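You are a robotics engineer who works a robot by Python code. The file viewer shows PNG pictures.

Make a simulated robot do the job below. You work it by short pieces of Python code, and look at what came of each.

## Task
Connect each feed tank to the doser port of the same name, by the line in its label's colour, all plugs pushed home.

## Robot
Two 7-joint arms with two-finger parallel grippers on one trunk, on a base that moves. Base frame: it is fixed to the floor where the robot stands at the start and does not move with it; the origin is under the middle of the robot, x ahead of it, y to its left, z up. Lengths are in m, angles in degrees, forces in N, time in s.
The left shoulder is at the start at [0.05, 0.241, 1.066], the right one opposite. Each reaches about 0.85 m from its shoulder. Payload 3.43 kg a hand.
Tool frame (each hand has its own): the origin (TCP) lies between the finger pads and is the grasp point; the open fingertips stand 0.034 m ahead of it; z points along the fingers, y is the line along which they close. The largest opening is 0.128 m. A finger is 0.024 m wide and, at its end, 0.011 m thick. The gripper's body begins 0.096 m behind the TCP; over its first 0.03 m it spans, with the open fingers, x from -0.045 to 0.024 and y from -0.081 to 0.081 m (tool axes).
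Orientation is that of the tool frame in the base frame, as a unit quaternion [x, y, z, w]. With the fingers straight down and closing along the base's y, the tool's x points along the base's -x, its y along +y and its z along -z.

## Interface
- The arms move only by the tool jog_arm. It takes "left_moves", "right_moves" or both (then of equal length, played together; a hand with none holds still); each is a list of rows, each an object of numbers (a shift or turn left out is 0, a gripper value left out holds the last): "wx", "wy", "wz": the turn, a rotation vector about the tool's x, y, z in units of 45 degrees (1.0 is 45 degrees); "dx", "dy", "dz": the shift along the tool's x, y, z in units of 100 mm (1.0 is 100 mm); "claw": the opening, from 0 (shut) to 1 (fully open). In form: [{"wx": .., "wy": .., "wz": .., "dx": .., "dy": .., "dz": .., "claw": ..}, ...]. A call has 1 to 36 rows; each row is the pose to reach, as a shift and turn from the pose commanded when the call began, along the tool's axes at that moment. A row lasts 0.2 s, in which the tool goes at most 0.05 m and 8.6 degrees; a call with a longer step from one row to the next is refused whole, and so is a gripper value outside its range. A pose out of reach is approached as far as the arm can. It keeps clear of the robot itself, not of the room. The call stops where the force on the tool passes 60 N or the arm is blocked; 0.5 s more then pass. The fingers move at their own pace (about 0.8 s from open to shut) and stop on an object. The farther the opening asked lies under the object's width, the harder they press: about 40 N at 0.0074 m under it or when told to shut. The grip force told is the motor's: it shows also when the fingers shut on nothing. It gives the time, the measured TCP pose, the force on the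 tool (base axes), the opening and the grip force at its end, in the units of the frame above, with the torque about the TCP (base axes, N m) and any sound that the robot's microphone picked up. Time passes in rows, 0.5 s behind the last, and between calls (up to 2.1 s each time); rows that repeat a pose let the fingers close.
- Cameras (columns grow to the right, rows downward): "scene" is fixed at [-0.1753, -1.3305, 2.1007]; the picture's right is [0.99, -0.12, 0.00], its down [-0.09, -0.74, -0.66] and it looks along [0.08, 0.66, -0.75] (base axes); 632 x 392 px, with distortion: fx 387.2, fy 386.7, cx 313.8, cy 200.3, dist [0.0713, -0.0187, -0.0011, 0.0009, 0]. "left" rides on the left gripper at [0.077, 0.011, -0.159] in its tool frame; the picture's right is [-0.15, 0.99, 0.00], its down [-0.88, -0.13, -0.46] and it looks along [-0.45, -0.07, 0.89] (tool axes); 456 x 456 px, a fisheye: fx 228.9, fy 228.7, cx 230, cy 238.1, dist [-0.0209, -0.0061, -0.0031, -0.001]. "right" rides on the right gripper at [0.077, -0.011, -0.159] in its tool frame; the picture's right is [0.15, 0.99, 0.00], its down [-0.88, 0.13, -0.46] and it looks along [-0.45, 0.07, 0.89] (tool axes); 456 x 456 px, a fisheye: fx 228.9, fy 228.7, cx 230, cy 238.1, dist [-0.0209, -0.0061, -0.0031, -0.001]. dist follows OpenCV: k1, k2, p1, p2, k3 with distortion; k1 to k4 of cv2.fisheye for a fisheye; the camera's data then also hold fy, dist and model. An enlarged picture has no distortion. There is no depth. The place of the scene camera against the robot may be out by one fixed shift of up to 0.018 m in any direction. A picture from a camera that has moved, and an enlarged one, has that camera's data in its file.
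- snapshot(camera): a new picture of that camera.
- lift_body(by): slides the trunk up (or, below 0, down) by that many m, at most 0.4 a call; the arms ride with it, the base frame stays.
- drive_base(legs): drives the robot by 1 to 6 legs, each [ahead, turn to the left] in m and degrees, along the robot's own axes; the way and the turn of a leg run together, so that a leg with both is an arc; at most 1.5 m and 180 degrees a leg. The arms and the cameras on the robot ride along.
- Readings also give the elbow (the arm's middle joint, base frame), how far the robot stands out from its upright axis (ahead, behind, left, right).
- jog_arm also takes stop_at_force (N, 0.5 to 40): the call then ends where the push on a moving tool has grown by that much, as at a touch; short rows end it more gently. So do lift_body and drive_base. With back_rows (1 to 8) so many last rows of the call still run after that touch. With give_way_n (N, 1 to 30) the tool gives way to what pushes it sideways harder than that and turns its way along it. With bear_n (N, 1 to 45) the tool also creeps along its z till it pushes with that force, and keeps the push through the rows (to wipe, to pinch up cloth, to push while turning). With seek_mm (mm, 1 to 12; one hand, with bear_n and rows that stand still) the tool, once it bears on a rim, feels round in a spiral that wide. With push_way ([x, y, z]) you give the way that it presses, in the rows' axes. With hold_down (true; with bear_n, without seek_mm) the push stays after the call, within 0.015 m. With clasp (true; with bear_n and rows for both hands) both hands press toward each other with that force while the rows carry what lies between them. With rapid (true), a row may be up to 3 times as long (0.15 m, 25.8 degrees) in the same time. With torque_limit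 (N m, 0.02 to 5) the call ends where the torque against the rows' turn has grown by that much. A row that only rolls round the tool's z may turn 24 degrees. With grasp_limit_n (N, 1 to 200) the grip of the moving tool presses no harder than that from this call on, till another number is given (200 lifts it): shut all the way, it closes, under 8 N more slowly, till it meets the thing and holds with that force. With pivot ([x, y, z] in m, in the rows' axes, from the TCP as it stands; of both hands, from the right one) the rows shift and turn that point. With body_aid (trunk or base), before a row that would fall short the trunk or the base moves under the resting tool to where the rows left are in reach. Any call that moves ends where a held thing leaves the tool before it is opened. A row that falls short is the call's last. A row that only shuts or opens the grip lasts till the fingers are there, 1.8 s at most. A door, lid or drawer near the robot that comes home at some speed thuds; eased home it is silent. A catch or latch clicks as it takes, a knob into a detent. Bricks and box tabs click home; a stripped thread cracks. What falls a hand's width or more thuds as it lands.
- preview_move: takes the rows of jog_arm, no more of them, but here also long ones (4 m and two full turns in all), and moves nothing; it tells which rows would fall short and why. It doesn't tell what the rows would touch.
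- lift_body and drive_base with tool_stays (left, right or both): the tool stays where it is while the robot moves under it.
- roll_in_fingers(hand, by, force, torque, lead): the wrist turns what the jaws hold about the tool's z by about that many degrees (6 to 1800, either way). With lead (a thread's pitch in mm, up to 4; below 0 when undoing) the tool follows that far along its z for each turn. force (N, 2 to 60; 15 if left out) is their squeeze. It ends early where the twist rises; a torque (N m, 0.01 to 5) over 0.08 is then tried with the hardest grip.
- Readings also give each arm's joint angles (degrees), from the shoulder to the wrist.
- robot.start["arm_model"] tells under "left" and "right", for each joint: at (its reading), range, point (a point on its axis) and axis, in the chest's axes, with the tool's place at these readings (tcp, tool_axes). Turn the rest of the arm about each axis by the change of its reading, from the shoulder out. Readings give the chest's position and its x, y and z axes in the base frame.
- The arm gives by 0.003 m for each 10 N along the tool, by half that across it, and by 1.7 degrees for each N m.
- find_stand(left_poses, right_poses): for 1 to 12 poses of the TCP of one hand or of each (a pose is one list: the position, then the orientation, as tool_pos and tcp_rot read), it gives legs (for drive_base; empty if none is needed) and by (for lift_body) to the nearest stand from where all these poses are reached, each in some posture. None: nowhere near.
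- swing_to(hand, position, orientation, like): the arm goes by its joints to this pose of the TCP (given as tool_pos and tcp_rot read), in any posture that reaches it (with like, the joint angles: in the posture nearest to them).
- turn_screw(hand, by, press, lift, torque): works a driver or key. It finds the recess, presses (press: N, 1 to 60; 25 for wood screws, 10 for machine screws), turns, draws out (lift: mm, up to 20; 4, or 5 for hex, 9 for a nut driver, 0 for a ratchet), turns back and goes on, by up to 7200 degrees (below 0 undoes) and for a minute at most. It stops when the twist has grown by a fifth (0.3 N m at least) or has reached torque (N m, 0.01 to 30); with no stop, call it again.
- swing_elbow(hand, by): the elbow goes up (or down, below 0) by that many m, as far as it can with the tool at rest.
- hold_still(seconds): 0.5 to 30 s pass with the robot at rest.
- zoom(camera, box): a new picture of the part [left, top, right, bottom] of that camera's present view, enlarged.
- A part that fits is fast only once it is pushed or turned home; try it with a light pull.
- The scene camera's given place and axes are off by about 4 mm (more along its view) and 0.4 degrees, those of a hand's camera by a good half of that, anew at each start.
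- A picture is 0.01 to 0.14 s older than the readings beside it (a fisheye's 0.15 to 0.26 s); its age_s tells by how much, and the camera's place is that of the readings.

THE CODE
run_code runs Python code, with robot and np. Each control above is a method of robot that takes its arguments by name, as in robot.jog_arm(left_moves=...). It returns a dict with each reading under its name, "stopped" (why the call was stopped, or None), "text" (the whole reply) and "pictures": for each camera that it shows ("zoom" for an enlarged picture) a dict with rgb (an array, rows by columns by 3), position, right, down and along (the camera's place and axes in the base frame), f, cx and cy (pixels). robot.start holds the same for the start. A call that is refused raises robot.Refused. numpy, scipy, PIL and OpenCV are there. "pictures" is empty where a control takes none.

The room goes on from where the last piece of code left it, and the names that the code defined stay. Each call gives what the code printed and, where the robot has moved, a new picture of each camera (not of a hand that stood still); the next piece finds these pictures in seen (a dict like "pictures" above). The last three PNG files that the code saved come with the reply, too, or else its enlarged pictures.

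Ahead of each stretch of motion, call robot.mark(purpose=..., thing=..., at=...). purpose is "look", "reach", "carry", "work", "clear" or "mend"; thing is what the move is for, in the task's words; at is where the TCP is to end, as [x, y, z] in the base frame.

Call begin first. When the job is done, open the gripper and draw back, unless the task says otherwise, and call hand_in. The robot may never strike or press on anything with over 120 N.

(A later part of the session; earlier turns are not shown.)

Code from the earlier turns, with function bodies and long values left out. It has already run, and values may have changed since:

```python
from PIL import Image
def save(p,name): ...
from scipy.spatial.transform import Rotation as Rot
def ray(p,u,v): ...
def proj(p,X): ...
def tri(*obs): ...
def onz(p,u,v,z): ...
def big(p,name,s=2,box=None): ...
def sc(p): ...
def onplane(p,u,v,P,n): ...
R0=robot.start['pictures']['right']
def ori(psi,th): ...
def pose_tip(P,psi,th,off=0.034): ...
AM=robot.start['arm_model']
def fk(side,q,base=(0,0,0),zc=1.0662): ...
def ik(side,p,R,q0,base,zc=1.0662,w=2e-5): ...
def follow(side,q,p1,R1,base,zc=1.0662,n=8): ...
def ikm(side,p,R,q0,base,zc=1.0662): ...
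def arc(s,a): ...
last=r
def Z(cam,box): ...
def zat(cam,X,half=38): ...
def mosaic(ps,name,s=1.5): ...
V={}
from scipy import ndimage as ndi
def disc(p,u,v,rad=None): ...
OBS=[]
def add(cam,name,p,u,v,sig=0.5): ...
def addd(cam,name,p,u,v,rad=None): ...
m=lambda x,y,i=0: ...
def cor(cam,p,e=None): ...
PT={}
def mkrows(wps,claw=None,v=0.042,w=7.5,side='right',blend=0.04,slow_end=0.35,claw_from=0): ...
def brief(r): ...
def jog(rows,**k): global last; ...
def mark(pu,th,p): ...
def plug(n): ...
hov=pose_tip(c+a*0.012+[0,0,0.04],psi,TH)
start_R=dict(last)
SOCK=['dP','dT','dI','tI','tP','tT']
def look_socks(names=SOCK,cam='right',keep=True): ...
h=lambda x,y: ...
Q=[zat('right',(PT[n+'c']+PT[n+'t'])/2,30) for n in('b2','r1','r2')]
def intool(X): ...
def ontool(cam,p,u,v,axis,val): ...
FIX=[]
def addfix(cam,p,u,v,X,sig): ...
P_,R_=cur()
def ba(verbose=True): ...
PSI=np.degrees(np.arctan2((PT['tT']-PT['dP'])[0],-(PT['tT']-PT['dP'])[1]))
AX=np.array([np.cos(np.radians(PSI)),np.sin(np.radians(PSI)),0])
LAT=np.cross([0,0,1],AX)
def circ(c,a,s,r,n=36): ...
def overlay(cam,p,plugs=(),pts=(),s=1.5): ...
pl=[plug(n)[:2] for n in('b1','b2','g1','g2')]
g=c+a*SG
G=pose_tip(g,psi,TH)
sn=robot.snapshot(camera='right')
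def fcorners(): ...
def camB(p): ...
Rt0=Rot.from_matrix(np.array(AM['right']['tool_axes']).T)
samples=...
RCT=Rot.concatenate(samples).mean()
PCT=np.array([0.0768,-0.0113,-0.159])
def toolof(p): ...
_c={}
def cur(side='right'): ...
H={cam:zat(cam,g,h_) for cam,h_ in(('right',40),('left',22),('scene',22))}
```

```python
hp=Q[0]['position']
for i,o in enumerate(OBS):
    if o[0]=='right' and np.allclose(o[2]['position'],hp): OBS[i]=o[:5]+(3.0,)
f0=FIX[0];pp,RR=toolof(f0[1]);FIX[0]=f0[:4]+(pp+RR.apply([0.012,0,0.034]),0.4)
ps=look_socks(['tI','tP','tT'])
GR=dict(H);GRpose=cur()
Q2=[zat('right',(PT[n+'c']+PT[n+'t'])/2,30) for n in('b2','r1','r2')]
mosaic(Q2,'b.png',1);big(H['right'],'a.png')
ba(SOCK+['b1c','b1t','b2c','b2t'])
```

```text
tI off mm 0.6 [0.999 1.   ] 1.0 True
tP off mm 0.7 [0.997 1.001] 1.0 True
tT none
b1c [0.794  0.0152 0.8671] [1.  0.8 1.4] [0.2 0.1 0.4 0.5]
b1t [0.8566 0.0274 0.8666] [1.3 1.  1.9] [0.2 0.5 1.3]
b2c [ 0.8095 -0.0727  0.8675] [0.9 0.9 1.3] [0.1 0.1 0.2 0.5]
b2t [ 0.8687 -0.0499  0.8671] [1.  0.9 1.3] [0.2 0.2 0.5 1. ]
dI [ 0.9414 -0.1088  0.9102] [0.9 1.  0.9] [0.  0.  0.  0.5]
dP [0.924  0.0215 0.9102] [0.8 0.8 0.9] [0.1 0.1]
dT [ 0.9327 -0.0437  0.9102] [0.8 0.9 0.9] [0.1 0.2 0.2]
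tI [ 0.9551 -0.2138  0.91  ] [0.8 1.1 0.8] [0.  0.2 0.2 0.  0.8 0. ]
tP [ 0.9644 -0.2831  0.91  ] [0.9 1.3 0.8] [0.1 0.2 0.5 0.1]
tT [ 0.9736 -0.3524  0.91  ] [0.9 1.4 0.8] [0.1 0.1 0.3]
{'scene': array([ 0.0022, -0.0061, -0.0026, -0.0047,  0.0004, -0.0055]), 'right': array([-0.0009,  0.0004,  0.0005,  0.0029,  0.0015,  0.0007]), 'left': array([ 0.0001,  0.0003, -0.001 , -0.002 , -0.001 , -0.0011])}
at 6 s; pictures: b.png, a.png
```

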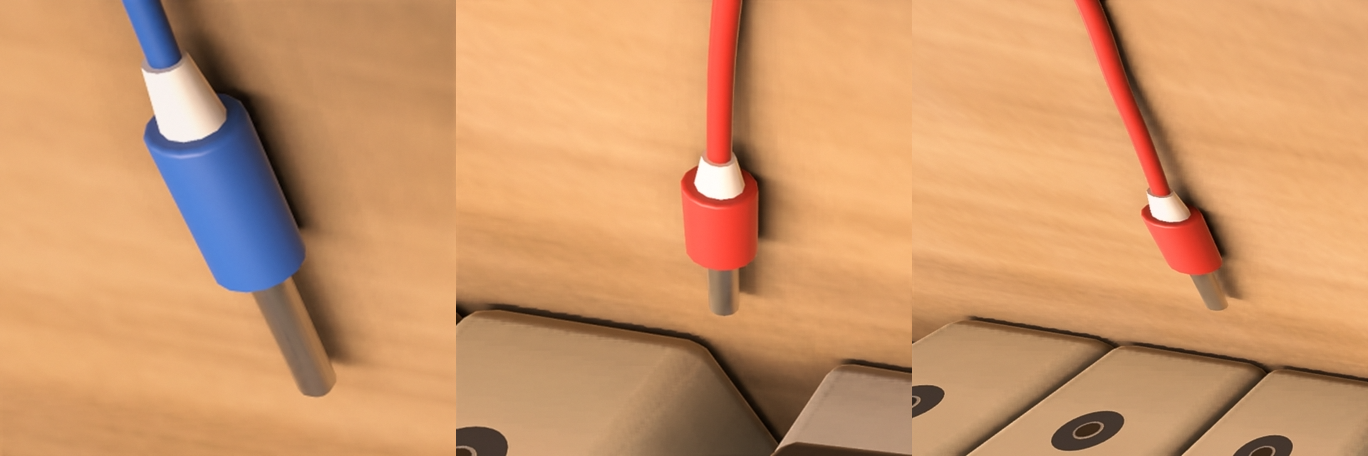

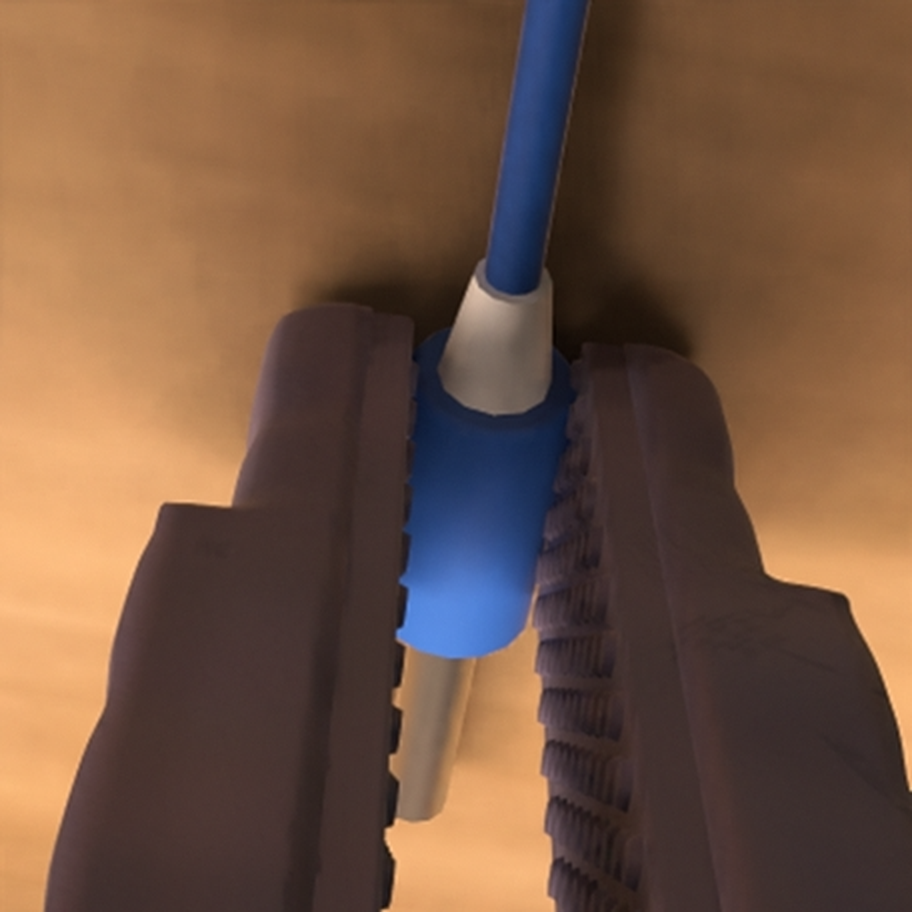

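```python
add('right','b2c',Q2[0],164,59,.5);add('right','r1c',Q2[1],719-456,158,.5);add('right','r2c',Q2[2],1160-912,192,.5)
ba(SOCK+['b1c','b1t','b2c','b2t','r1c','r2c'])
def mkrows(wps,claw=None,v=0.042,w=7.5,blend=0.03,tail=(0.7,0.35,0.1,0.01),claw_from=0):
    p0,R0_=cur();P=np.array([p0]+[x[0] for x in wps]);Rs=Rot.concatenate([R0_]+[x[1] for x in wps])
    c=np.maximum(np.linalg.norm(np.diff(P,axis=0),axis=1)/v,np.degrees((Rs[1:]*Rs[:-1].inv()).magnitude())/w)+1e-6
    s=np.r_[0,np.cumsum(c)];RV=(R0_.inv()*Rs).as_rotvec();D=np.c_[P,RV]
    def at(t):
        h_=min(blend/v,t,s[-1]-t);tt=np.linspace(t-h_,t+h_,21)
        return np.array([np.interp(tt,s,D[:,k]).mean() for k in range(6)])
    st=[0.5]+list(tail)
    if s[-1]<0.5: st=list(tail[1:])
    while sum(st)<s[-1]: st.insert(1,1.0)
    st=np.array(st);rows=[]
    for i,t in enumerate(np.cumsum(st)/st.sum()*s[-1]):
        d=at(min(t,s[-1]));dp=R0_.inv().apply(d[:3]-p0)*10;dw=np.degrees(d[3:])/45
        row=dict(zip(['dx','dy','dz','wx','wy','wz'],map(float,np.r_[dp,dw])))
        if claw is not None and i>=claw_from: row['claw']=claw
        rows.append(row)
    return rows
ZP=0.867
cW=onz(cor('right',H['right']),*h(514,279),ZP);print(cW,PT['b1c'],intool(cW))
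yv=cur()[1].apply([0,1,0]);aW=np.cross(yv,[0,0,1]);aW/=np.linalg.norm(aW)
HC,HA=intool(cW),cur()[1].inv().apply(aW);print(HC,HA)
LT=0.0645
def held():
    p,R=cur();return p+R.apply(HC),R.apply(HA)
def sockpose(n,gap,d=np.zeros(3)):
    th=np.degrees(np.arctan2(HA[2],-HA[0]));R=ori(PSI,th)
    return PT[n]+d-AX*gap-R.apply(HC+HA*LT),R
def rel(n):
    c,a=held();d=c+a*LT-PT[n];print('pin tip rel. socket mm: along %.1f left %.1f up %.1f; pitch %.2f yaw %.2f'%(d@AX*1e3,d@LAT*1e3,d[2]*1e3,np.degrees(np.arcsin(a[2])),np.degrees(np.arcsin(a@LAT))))
def view(n,hr=26):
    global H
    c,a=held();H={cam:zat(cam,c+a*s_,h_) for cam,h_,s_ in(('right',hr+10,.035),('left',19,.055),('scene',22,.055))}
    mosaic([H['right'],overlay('right',H['right'],[held()],[PT[n]],1)],'a.png',1.5)
    mosaic([overlay('scene',H['scene'],[held()],[PT[n]]),overlay('left',H['left'],[held()],[PT[n]])],'b.png',1)
T=sockpose('dT',0.007);p,R=cur()
rows=mkrows([(p+[0.003,0,0.035],R),sockpose('dT',0.03,np.array([0,0,0.003])),T],v=0.035,blend=0.025)
print(len(rows),robot.preview_move(right_moves=rows)['text'])
mark('carry','blue line plug to the doser port TRACE',T[0]);jog(rows);rel('dT');view('dT')
```

```text
b1c [0.794 0.015 0.867] [0.9 0.7 1.3] [0.2 0.1 0.4 0.6]
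b1t [0.8567 0.0272 0.8665] [1.3 0.9 1.9] [0.2 0.5 1.3]
b2c [ 0.8095 -0.073   0.8672] [0.9 0.8 1.2] [0.2 0.2 0.3 0.9 0.5]
b2t [ 0.8687 -0.05    0.867 ] [1.  0.8 1.2] [0.2 0.3 0.5 1.2]
dI [ 0.9415 -0.109   0.9101] [0.8 0.9 0.8] [0.  0.  0.  0.6]
dP [0.9241 0.0213 0.9101] [0.8 0.7 0.9] [0.1 0.1]
dT [ 0.9328 -0.0438  0.9101] [0.8 0.8 0.9] [0.1 0.2 0.2]
r1c [ 0.8607 -0.1514  0.8666] [1.  0.9 1.1] [0.3 0.5 0.2 1.2 0.1]
r2c [ 0.846  -0.2269  0.8668] [0.9 1.1 1. ] [0.1 0.2 1.6 0.1]
tI [ 0.9552 -0.214   0.91  ] [0.8 1.  0.7] [0.  0.2 0.2 0.  0.8 0.1]
tP [ 0.9644 -0.2833  0.91  ] [0.8 1.1 0.7] [0.1 0.1 0.5 0.1]
tT [ 0.9737 -0.3527  0.91  ] [0.9 1.2 0.8] [0.1 0.1 0.3]
{'scene': array([ 0.002 , -0.0059, -0.0029, -0.0048,  0.0005, -0.0056]), 'right': array([-0.0008,  0.0004,  0.0005,  0.0031,  0.0011,  0.0008]), 'left': array([ 0.0001,  0.0002, -0.0011, -0.002 , -0.0011, -0.0013])}
[0.7934 0.0154 0.867 ] [0.794 0.015 0.867] [0.0189 0.     0.0263]
[0.0189 0.     0.0263] [-0.9262  0.      0.3769]
8 every row is in reach
t 8.2 stopped None tcp [ 0.8708 -0.0526  0.9412] tip [ 0.8834 -0.0507  0.9097] yaw 7.58 tilt 21.99 roll 0.28
  F [-0.3, -0.2, 0.1] M [0.0, 0.02, 0.03] w 0.0125 40.4 q [-37.0, 128.0, 32.3, 95.3, 101.9, -62.4, 50.6] chest [0.2008, 0.0492, 1.0674]
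  > right joints allow a turn about the tool's z of: [130.0, -220.0]
pin tip rel. socket mm: along -5.7 left -0.3 up -0.6; pitch -0.15 yaw 0.02
at 8 s; pictures: scene, right, a.png, b.png
```

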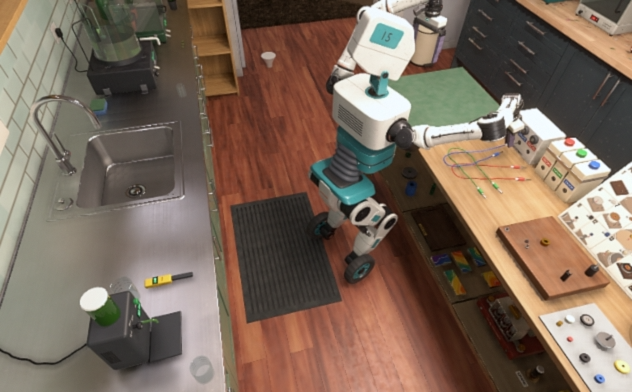

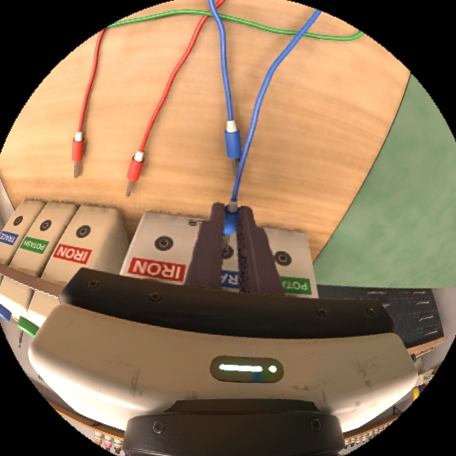

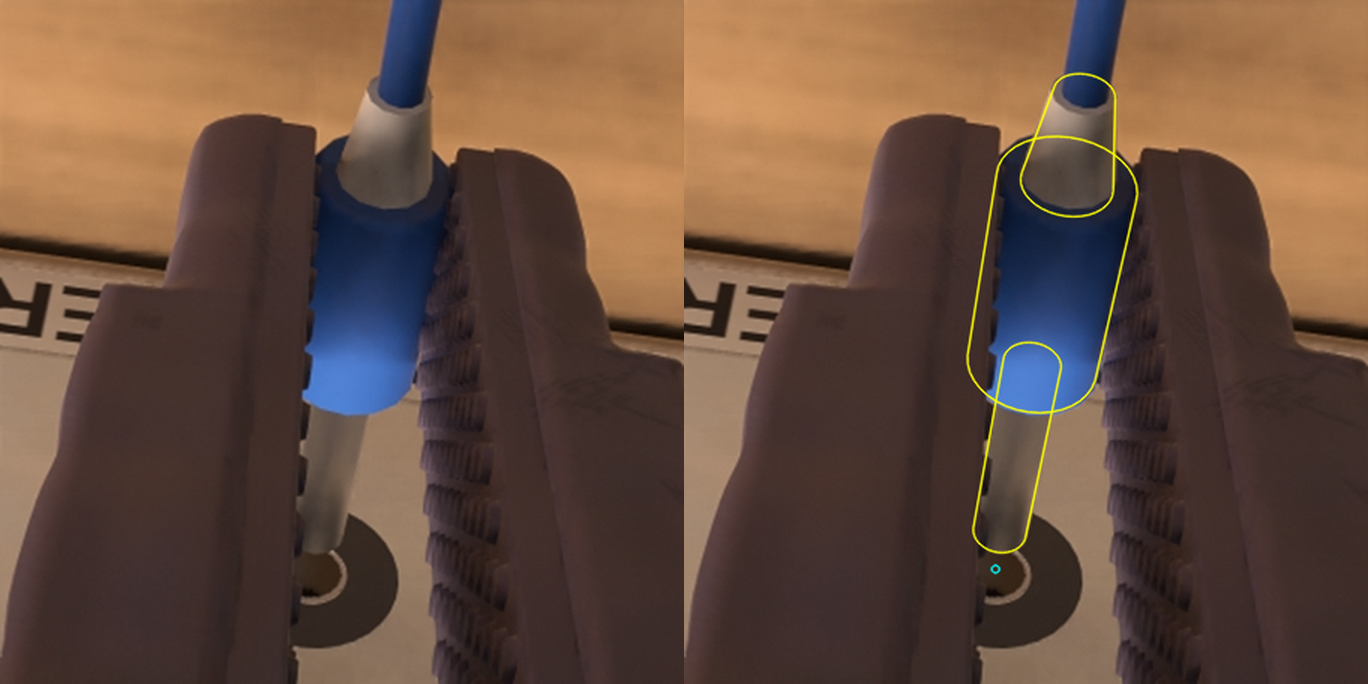

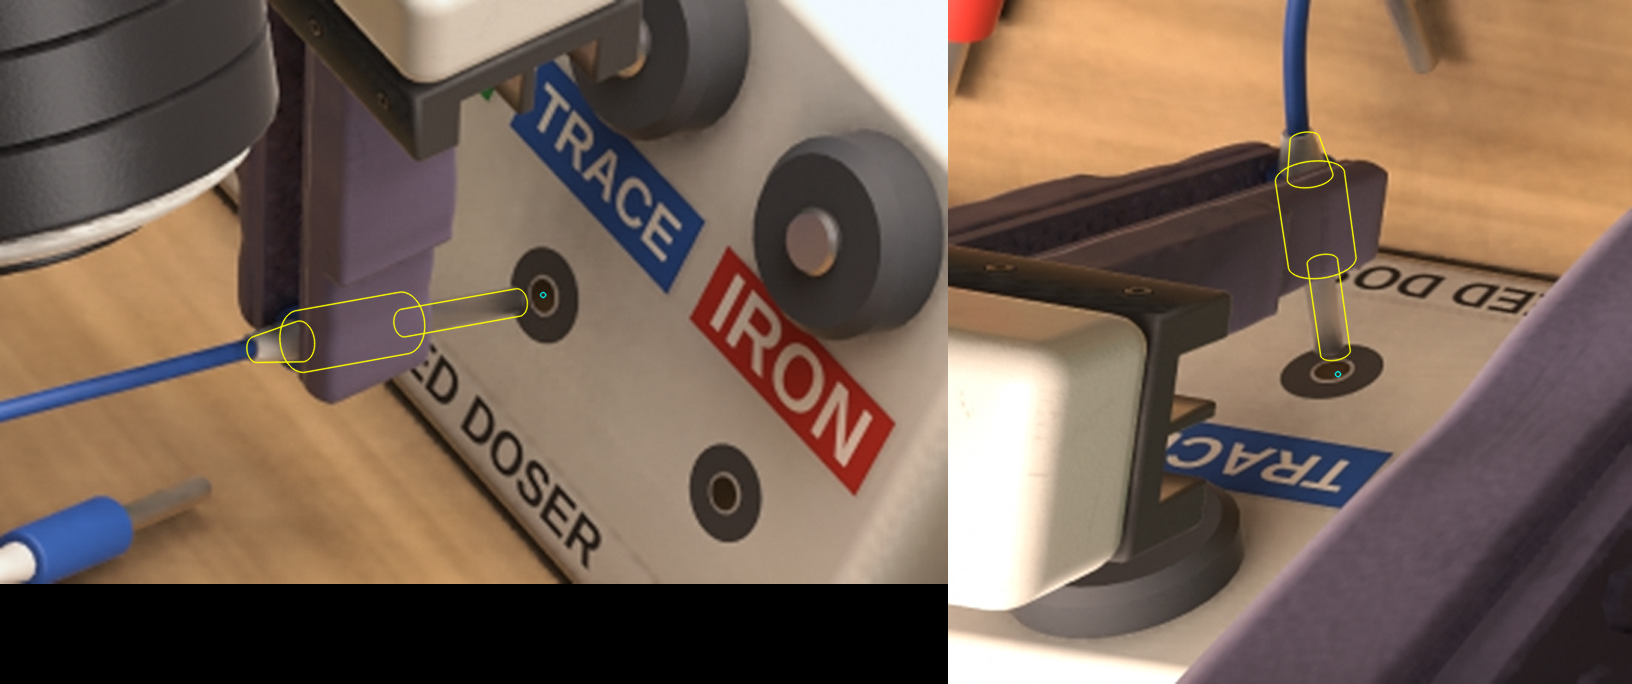

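```python
for i,o in enumerate(OBS):
    if o[0] in('right','left') and np.allclose(o[2]['position'],V[o[0],'blue']['position'],atol=2e-5): OBS[i]=o[:5]+(max(o[5],2.0),)
look_socks();look_socks(cam='left')
add('right','dT',H['right'],*m(316,576),.4);add('left','dT',H['left'],*m(1332-948,371),.4)
ba(SOCK+['b2c','r1c']);rel('dT');view('dT')
```

```text
dP off mm 6.3 [1.737 1.402] 0.675 False
dT off mm 6.2 [1.569 1.544] 0.872 False
dI off mm 0.4 [0.998 0.992] 1.0 True
tI off mm 0.5 [1.001 0.996] 1.0 True
tP off mm 0.4 [1.001 0.995] 1.0 True
tT off mm 0.4 [0.998 0.996] 1.0 True
dP off mm 5.2 [0.969 2.187] 0.841 False
dT off mm 2.2 [1.221 0.934] 0.933 False
dI none
tI none
tP off mm 1.0 [2.544 1.706] 0.504 False
tT off mm 2.0 [0.988 0.996] 0.999 True
b2c [ 0.8093 -0.0729  0.8675] [1.3 0.7 1.5] [0.9 1.6 0.7 1.1 0.3]
dI [ 0.9413 -0.1089  0.911 ] [1.1 0.5 1.1] [0.1 1.8 1.8 0.5 0.1]
dP [0.924 0.022 0.911] [1.1 0.7 1.1] [0.  0.6]
dT [ 0.9327 -0.0435  0.911 ] [1.1 0.5 1.1] [0.  0.3 1.5 0.3 0.2]
r1c [ 0.8612 -0.1511  0.867 ] [1.2 0.8 1.3] [0.1 1.6 0.1 1.  0.1]
tI [ 0.9556 -0.2136  0.9105] [1.  0.6 1. ] [0.  0.5 1.2 1.4 0.6 0.1 0.1]
tP [ 0.9649 -0.2829  0.9105] [1.  0.7 1. ] [0.  0.6 0.4 0.2 0.2]
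tT [ 0.9741 -0.3523  0.9105] [1.  0.8 1. ] [0.1 0.6 0.4 0.2 0.1]
{'scene': array([ 0.0019, -0.0018, -0.0035, -0.0032,  0.0006, -0.0077]), 'right': array([-0.0007,  0.0003,  0.0007,  0.002 ,  0.0005, -0.0011]), 'left': array([-0.0005,  0.0007, -0.0005, -0.0014,  0.0002, -0.0037])}
pin tip rel. socket mm: along -5.7 left -0.7 up -1.5; pitch -0.15 yaw 0.02
at 8 s; pictures: a.png, b.png
```

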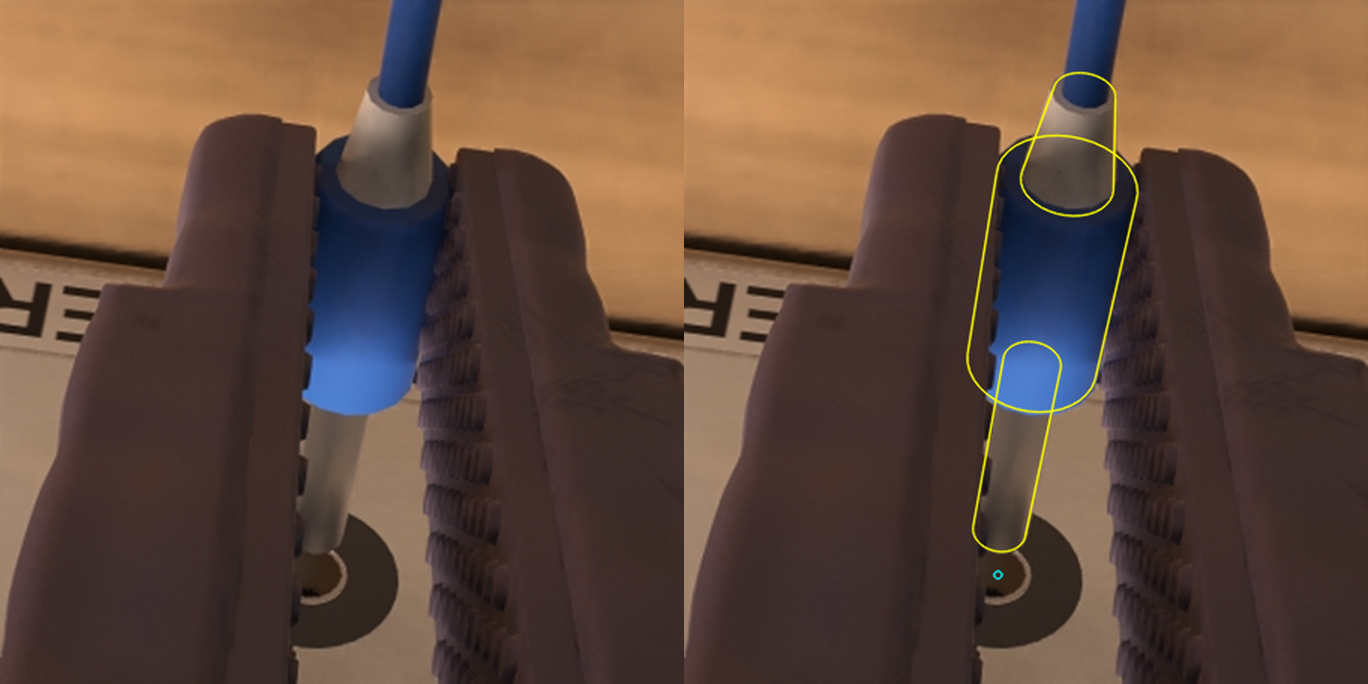

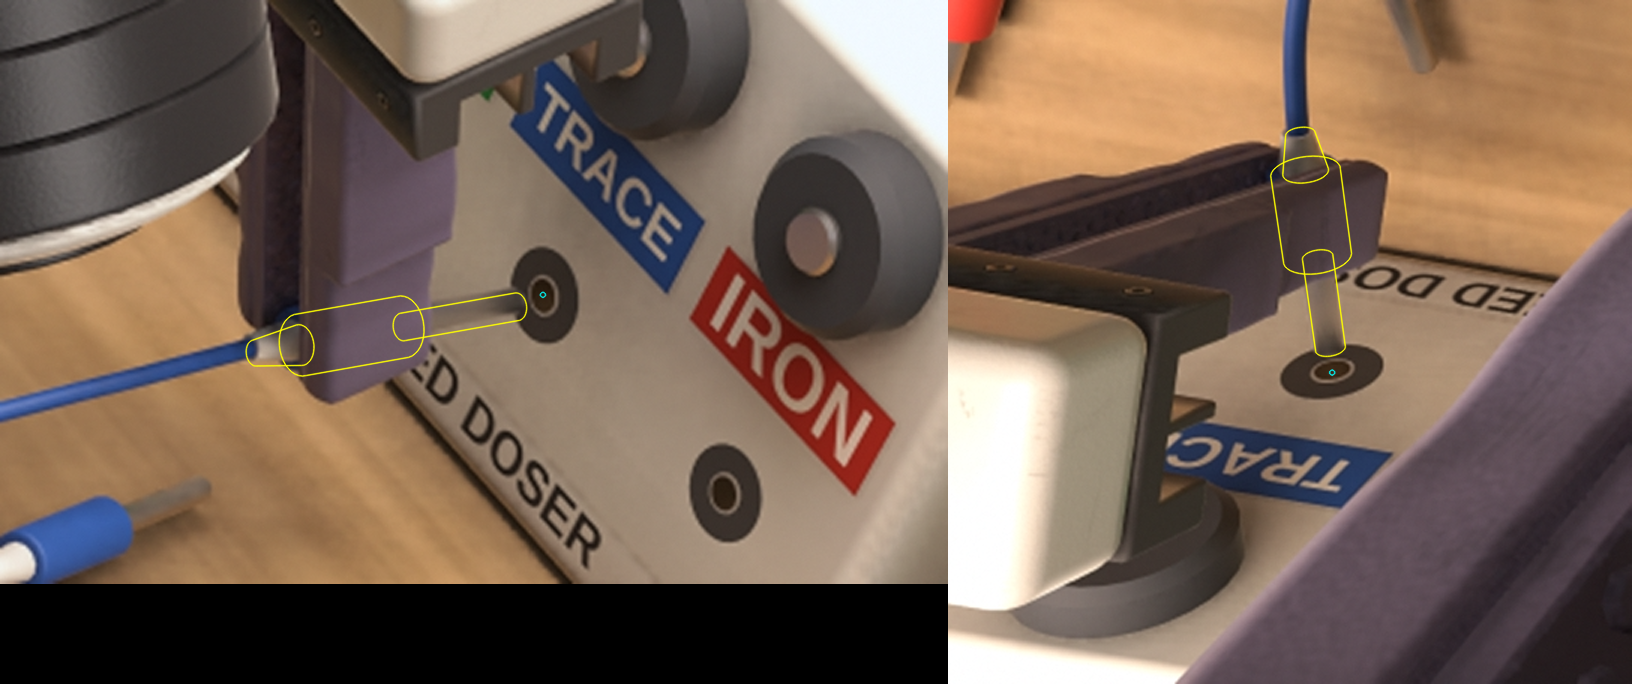

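```python
c,a=held()
addfix('scene',H['scene'],*m(519,302),c+a*0.064,0.4);addfix('scene',H['scene'],*m(257,348),c,0.5);addfix('left',H['left'],*m(1299-948,136),c,0.5)
ba(SOCK+['b2c','r1c']);rel('dT')
def line_rows(tgts):
    p0,R0_=cur();return [dict(zip(['dx','dy','dz','wx','wy','wz'],map(float,np.r_[R0_.inv().apply(p-p0)*10,np.degrees((R0_.inv()*R).as_rotvec())/45]))) for p,R in tgts]
def ins_rows(n,depths,d=np.zeros(3)):
    p0,R0_=cur();c,a=held();tip=c+a*LT
    return line_rows([(p0+(PT[n]+d+AX*x-tip),R0_) for x in depths])
mark('work','blue line plug into the doser port TRACE',sockpose('dT',-0.028)[0])
jog(ins_rows('dT',[-0.004,-0.002,0,0.002,0.004,0.007,0.010,0.012]),stop_at_force=6);rel('dT');view('dT')
```

```text
b2c [ 0.8094 -0.073   0.8667] [1.  0.6 1.1] [0.7 1.4 0.5 1.2 0.3]
dI [ 0.9413 -0.109   0.9103] [0.5 0.4 0.5] [0.  1.7 1.7 0.6 0.1]
dP [0.9239 0.0218 0.9103] [0.6 0.6 0.5] [0.1 0.7]
dT [ 0.9326 -0.0436  0.9103] [0.5 0.4 0.5] [0.  0.4 1.6 0.4 0.2]
r1c [ 0.8612 -0.1513  0.8662] [1.  0.7 0.9] [0.2 1.5 0.2 1.1 0.1]
tI [ 0.9556 -0.2137  0.9098] [0.6 0.5 0.6] [0.1 0.4 1.2 1.4 0.7 0.1 0.2]
tP [ 0.9649 -0.2831  0.9098] [0.6 0.6 0.6] [0.  0.4 0.5 0.2 0.2]
tT [ 0.9742 -0.3524  0.9098] [0.7 0.7 0.6] [0.  0.5 0.4 0.2 0.2]
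{'scene': array([ 0.0016, -0.001 , -0.0031, -0.0035,  0.0008, -0.0083]), 'right': array([-0.0007, -0.0002,  0.0012,  0.002 ,  0.0004, -0.0008]), 'left': array([-0.0006,  0.0003, -0.0004, -0.001 ,  0.0005, -0.004 ])}
pin tip rel. socket mm: along -5.6 left -0.6 up -0.8; pitch -0.15 yaw 0.02
t 10.1 stopped None tcp [ 0.8873 -0.0491  0.9421] tip [ 0.8996 -0.0474  0.9105] yaw 7.51 tilt 21.46 roll 0.15
  F [-2.0, -1.0, -1.1] M [-0.03, 0.14, -0.04] w 0.0125 40.2 q [-40.0, 129.9, 33.6, 90.2, 104.1, -62.3, 47.5] chest [0.2007, 0.0491, 1.0674]
  > right joints allow a turn about the tool's z of: [130.0, -220.0]
pin tip rel. socket mm: along 10.9 left 0.5 up -0.4; pitch -0.69 yaw -0.05
at 10 s; pictures: scene, right, a.png, b.png
```

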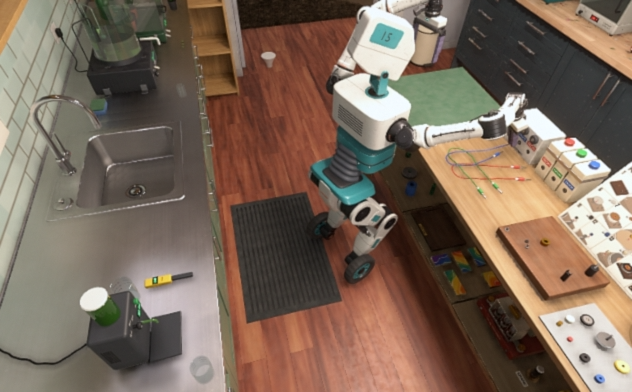

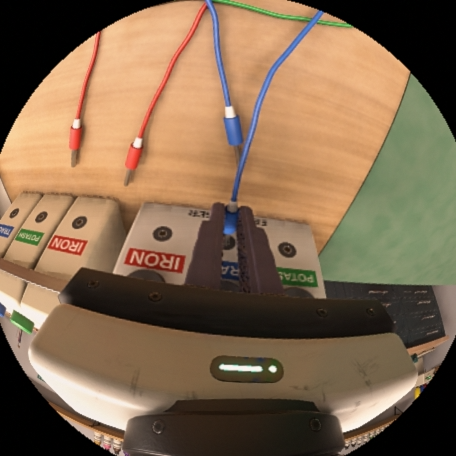

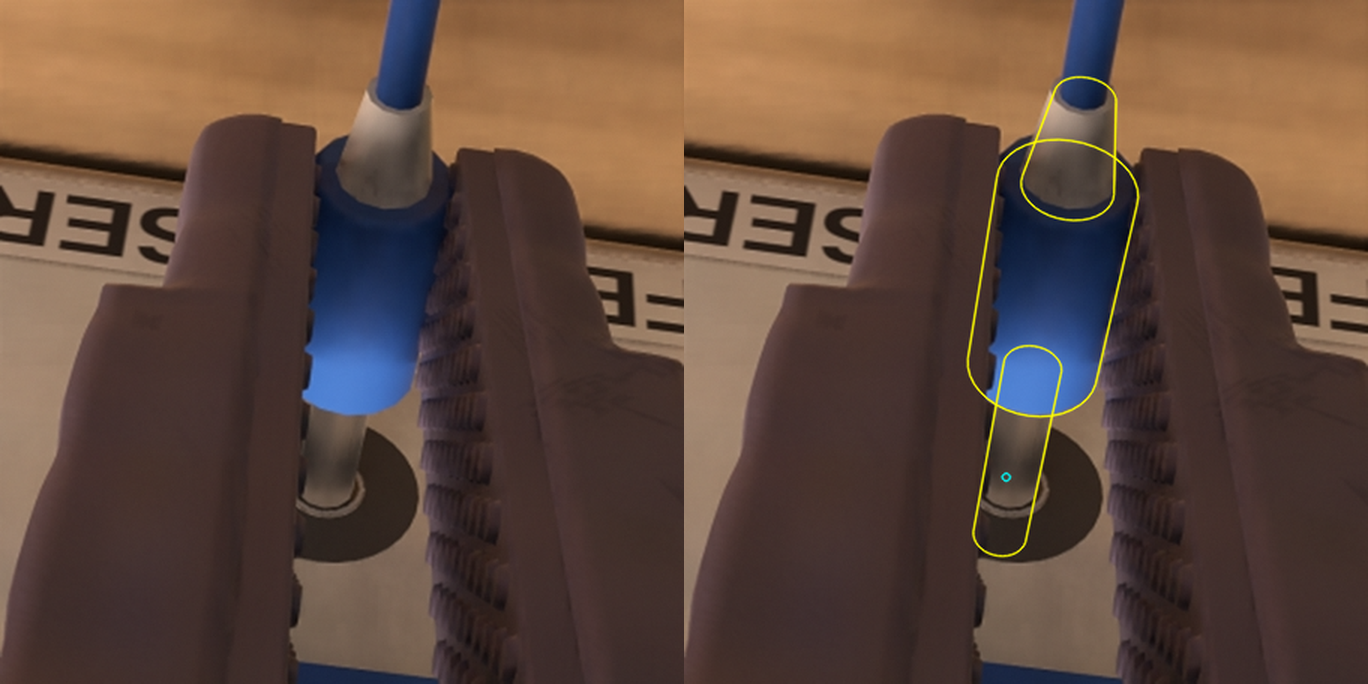

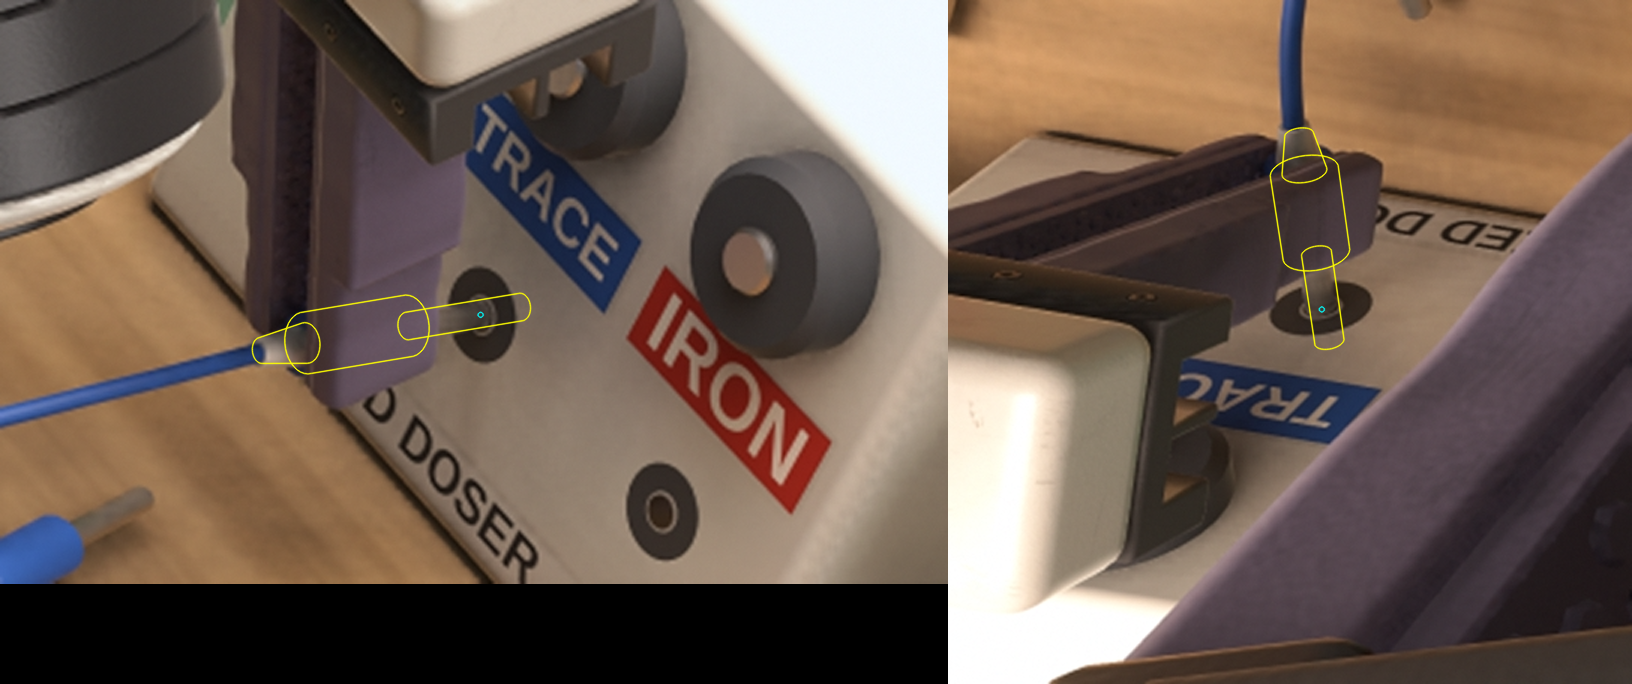

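```python
def ax_rows(ds,d=np.zeros(3)):
    p0,R0_=cur();return line_rows([(p0+AX*x*1e-3+d,R0_) for x in ds])
jog(ax_rows([3,6,9,12,14,15.5,17,18,19,20,21,22]),stop_at_force=14);rel('dT');view('dT')
```

```text
t 13.0 stopped None tcp [ 0.9053 -0.0469  0.941 ] tip [ 0.9174 -0.0452  0.9092] yaw 7.52 tilt 21.07 roll 0.08
  F [-9.2, -2.9, -0.2] M [-0.09, 0.31, -0.05] w 0.0125 39.9 q [-43.6, 132.1, 35.1, 84.1, 106.6, -62.4, 43.8] chest [0.2001, 0.049, 1.0674]
  > right joints allow a turn about the tool's z of: [130.0, -210.0]
  > heard: snap
pin tip rel. socket mm: along 28.8 left 0.4 up -1.9; pitch -1.07 yaw -0.04
at 13 s; pictures: scene, right, a.png, b.png
```

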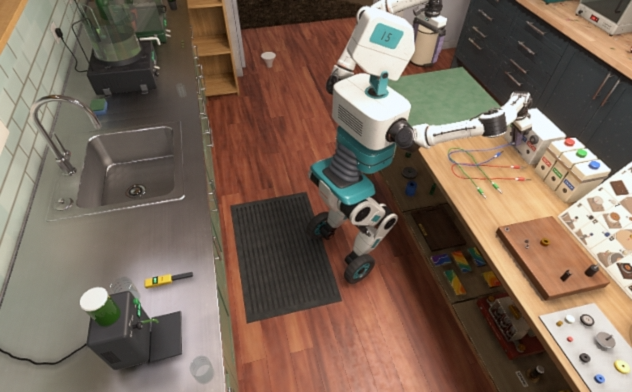

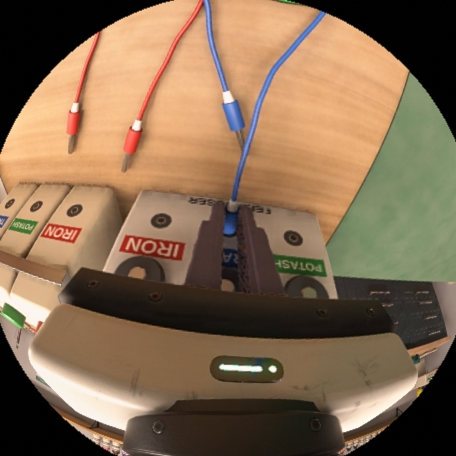

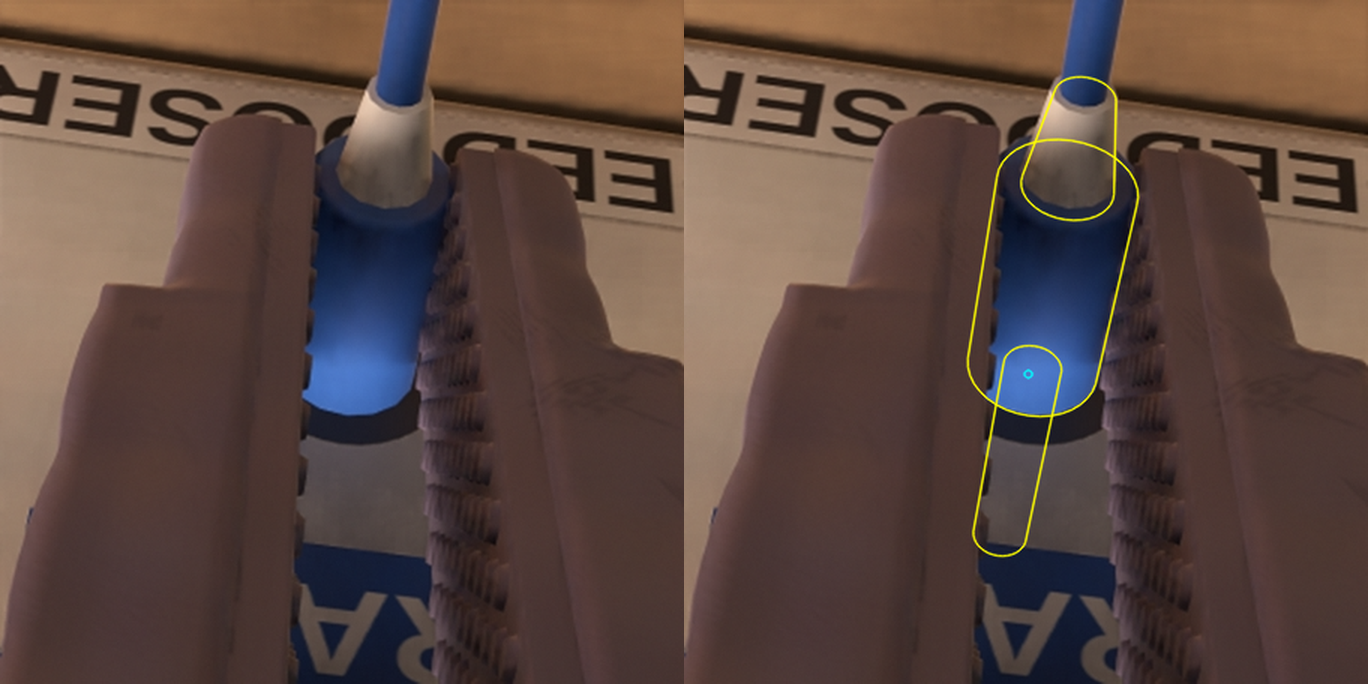

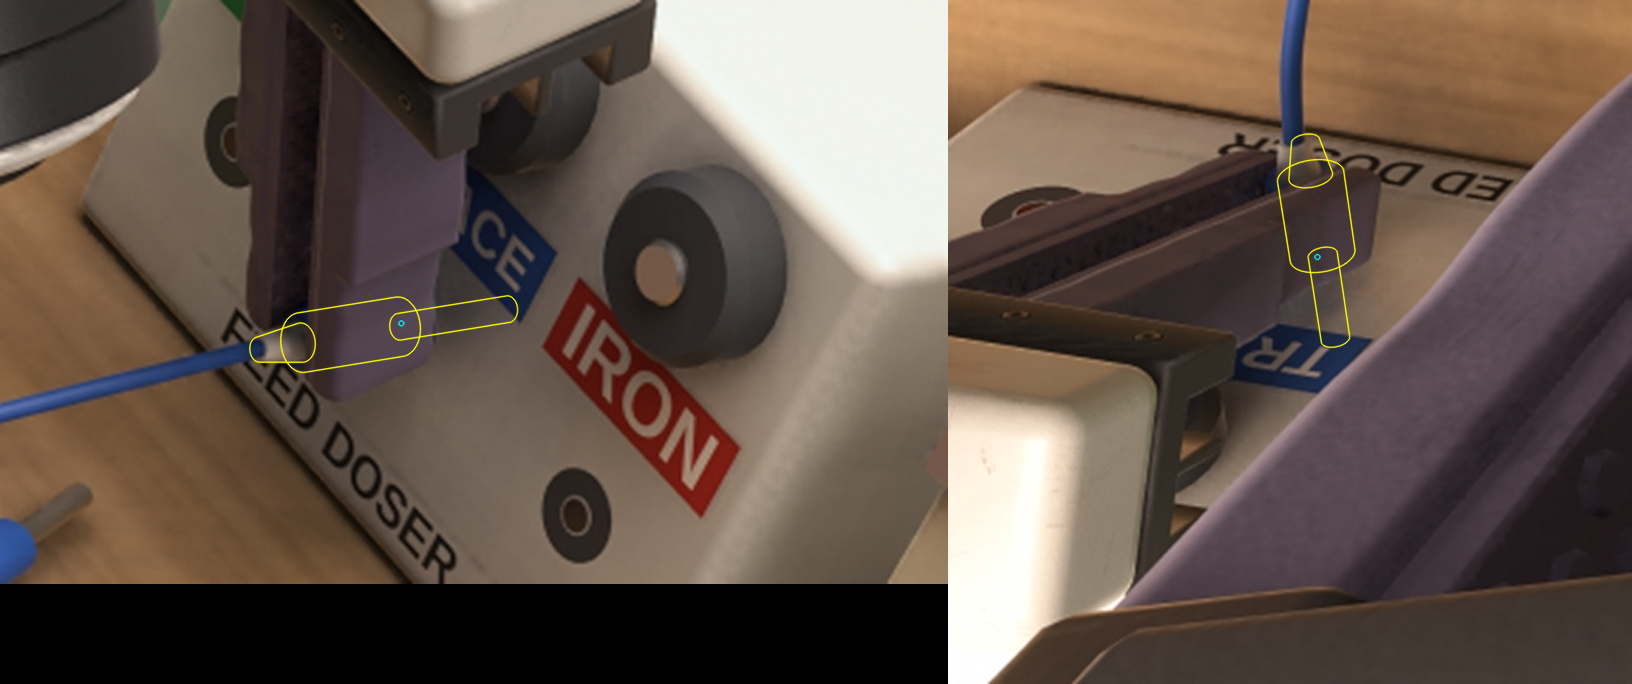

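```python
mark('work','blue line plug in the doser port TRACE, light pull',cur()[0])
jog(ax_rows([-3.5,-6,-7]));rel('dT')
```

```text
t 13.6 stopped None tcp [ 0.9058 -0.0483  0.9409] tip [ 0.9184 -0.0466  0.9093] yaw 7.54 tilt 21.91 roll 0.13
  F [4.3, -1.0, -2.3] M [-0.04, -0.05, -0.05] w 0.0125 39.4 q [-42.7, 131.5, 34.6, 85.7, 105.3, -61.5, 45.1] chest [0.2023, 0.0507, 1.0664]
  > right joints allow a turn about the tool's z of: [130.0, -220.0]
pin tip rel. socket mm: along 29.6 left -1.1 up -1.2; pitch -0.23 yaw -0.03
at 14 s; pictures: scene
```

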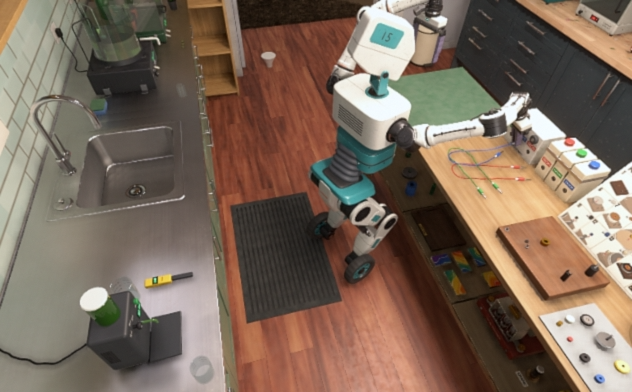

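```python
c,a,psi=plug('b2');X=c+a*0.02
W={cam:zat(cam,X,h_) for cam,h_ in(('right',70),('left',30),('scene',40))}
mosaic([overlay('right',W['right'],[(c,a)]),overlay('left',W['left'],[(c,a)])],'a.png',1);Image.fromarray(overlay('scene',W['scene'],[(c,a)],s=2)).save('b.png');print(c,psi)
```

```text
[ 0.8094 -0.073   0.8667] 21.319476486816924
at 14 s; pictures: a.png, b.png
```

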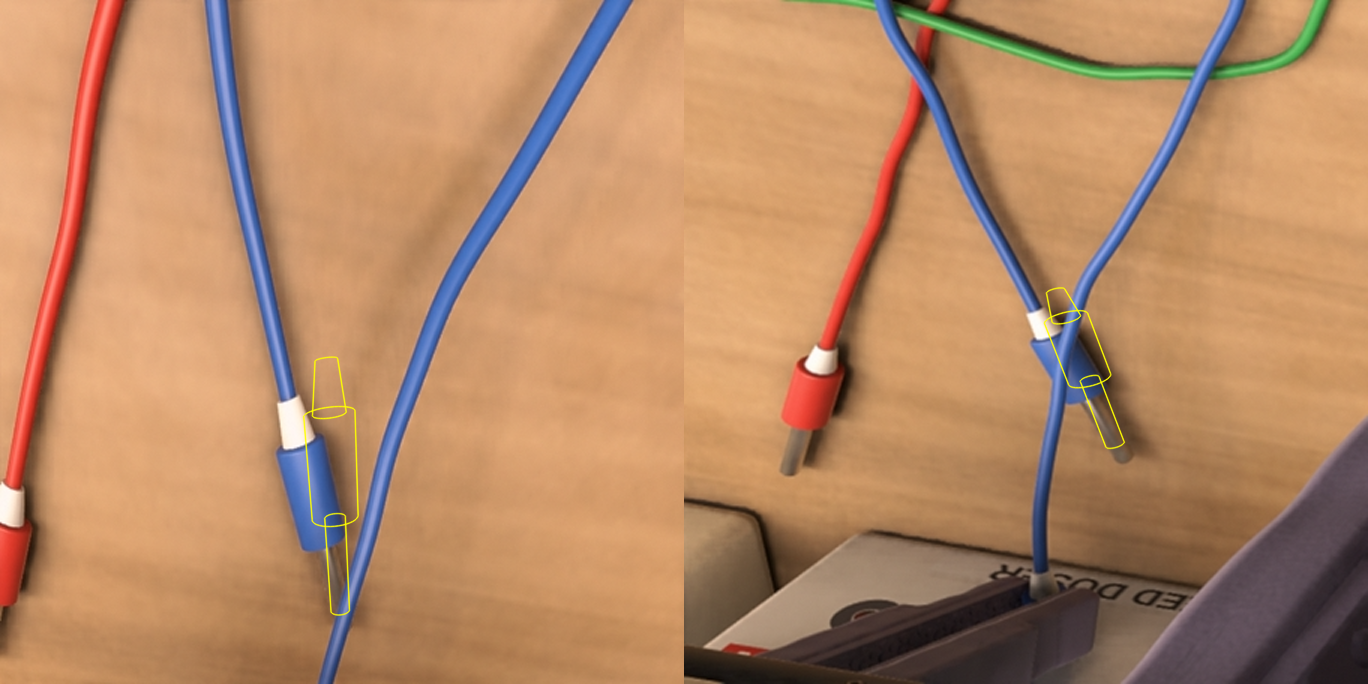

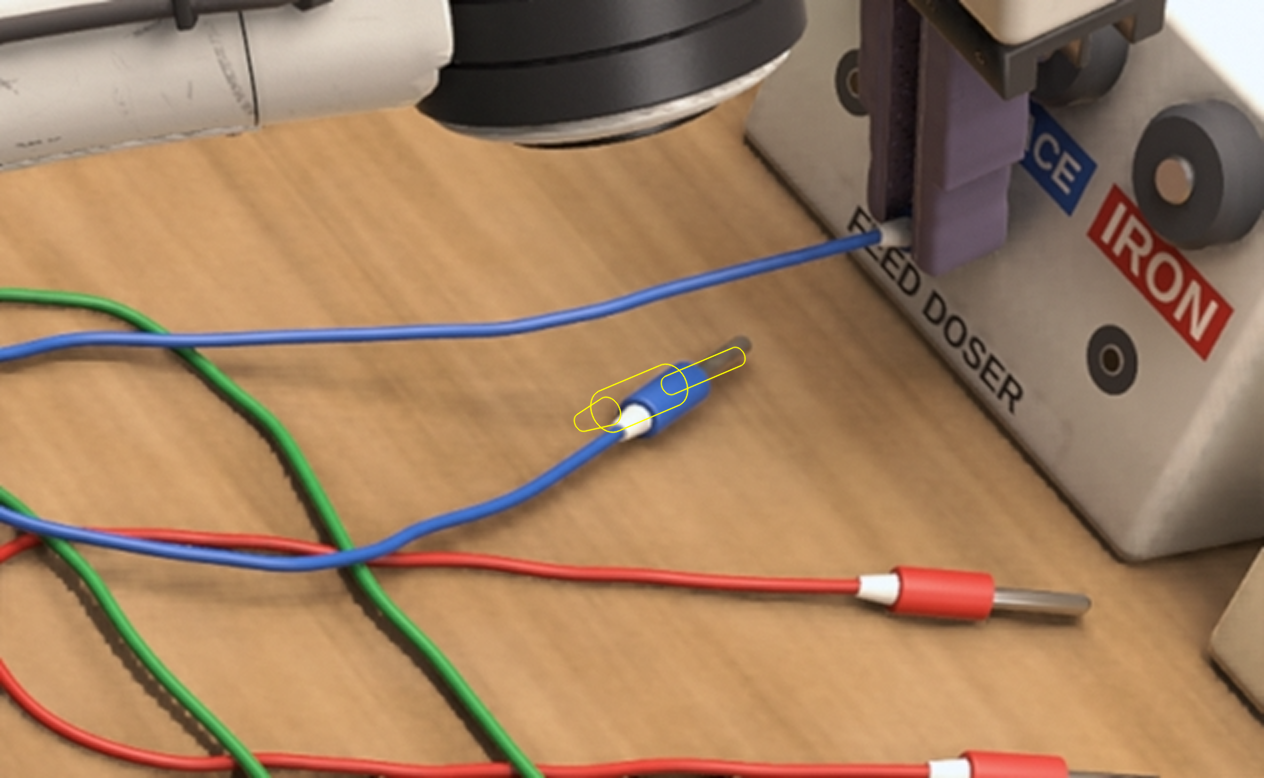

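```python
def mask(p,col):
    x=p['rgb'].astype(float)+1;r,g_,b=x[...,0],x[...,1],x[...,2]
    if col=='blue': return (b>1.35*r)&(b>1.2*g_)&(b>45)
    if col=='green': return (g_>1.3*r)&(g_>1.35*b)&(g_>35)
    if col=='red': return (r>2.1*g_)&(r>2.1*b)&(r>70)
def curve(pa,pts,others,col,zr=(0.86,0.96)):
    dts=[ndi.distance_transform_edt(~mask(p,col))-ndi.distance_transform_edt(mask(p,col)).clip(0,3) for p in others];out=[]
    for u,v in pts:
        X=np.array([onz(pa,u,v,z) for z in np.arange(*zr,0.0005)]);e=0
        for p,dt in zip(others,dts):
            uv=proj(p,X);e=e+ndi.map_coordinates(dt,uv.T[::-1],order=1,cval=30)
        out.append(np.r_[X[np.argmin(e)],e.min()])
    return np.array(out)
w={k:cor(k,p) for k,p in W.items()}
cb=curve(w['scene'],[h(*x) for x in [(870,238),(800,255),(700,280),(600,310),(510,328),(400,333),(300,337),(220,340)]],[w['left'],w['right']],'blue');print(cb)
C=tri((w['right'],*m(288,401)),(w['left'],*m(1036,312,1)),(w['scene'],*h(617,432)));Tt=tri((w['left'],*m(1123,456,1)),(w['scene'],*h(745,344)));print(C,Tt)
PT['b2c']=C[0];PT['b2t']=Tt[0];c,a,psi=plug('b2');l=np.cross([0,0,1],a);print(psi)
print(np.c_[(cb[:,:3]-c)@a,(cb[:,:3]-c)@l,cb[:,2]-0.86]*1e3)
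```

```text
[[ 0.8945 -0.049   0.9105 27.    ]
 [ 0.8692 -0.0552  0.9115  8.1947]
 [ 0.8427 -0.0526  0.902  -4.645 ]
 [ 0.8132 -0.0543  0.8945 -6.    ]
 [ 0.7885 -0.0517  0.8875 -5.984 ]
 [ 0.7603 -0.0423  0.88   -6.    ]
 [ 0.7343 -0.0338  0.8735 27.    ]
 [ 0.7117 -0.0293  0.8705 27.    ]]
(array([ 0.8194, -0.0791,  0.8671]), [0.0010228980120502774, 0.0008442235870614856, 0.0014648482538502515]) (array([ 0.8728, -0.046 ,  0.8677]), [0.00016537084087248717, 0.00016537084087243822])
31.841411956998478
[[ 79.7142 -14.0198  50.5   ]
 [ 54.9658  -5.9294  51.5   ]
 [ 33.7528  10.3048  42.    ]
 [  7.8141  24.3477  34.5   ]
 [-11.8136  39.5688  27.5   ]
 [-30.774   62.4345  20.    ]
 [-48.4355  83.3871  13.5   ]
 [-65.2456  99.1855  10.5   ]]
at 14 s; pictures: none, as the robot has not moved
```

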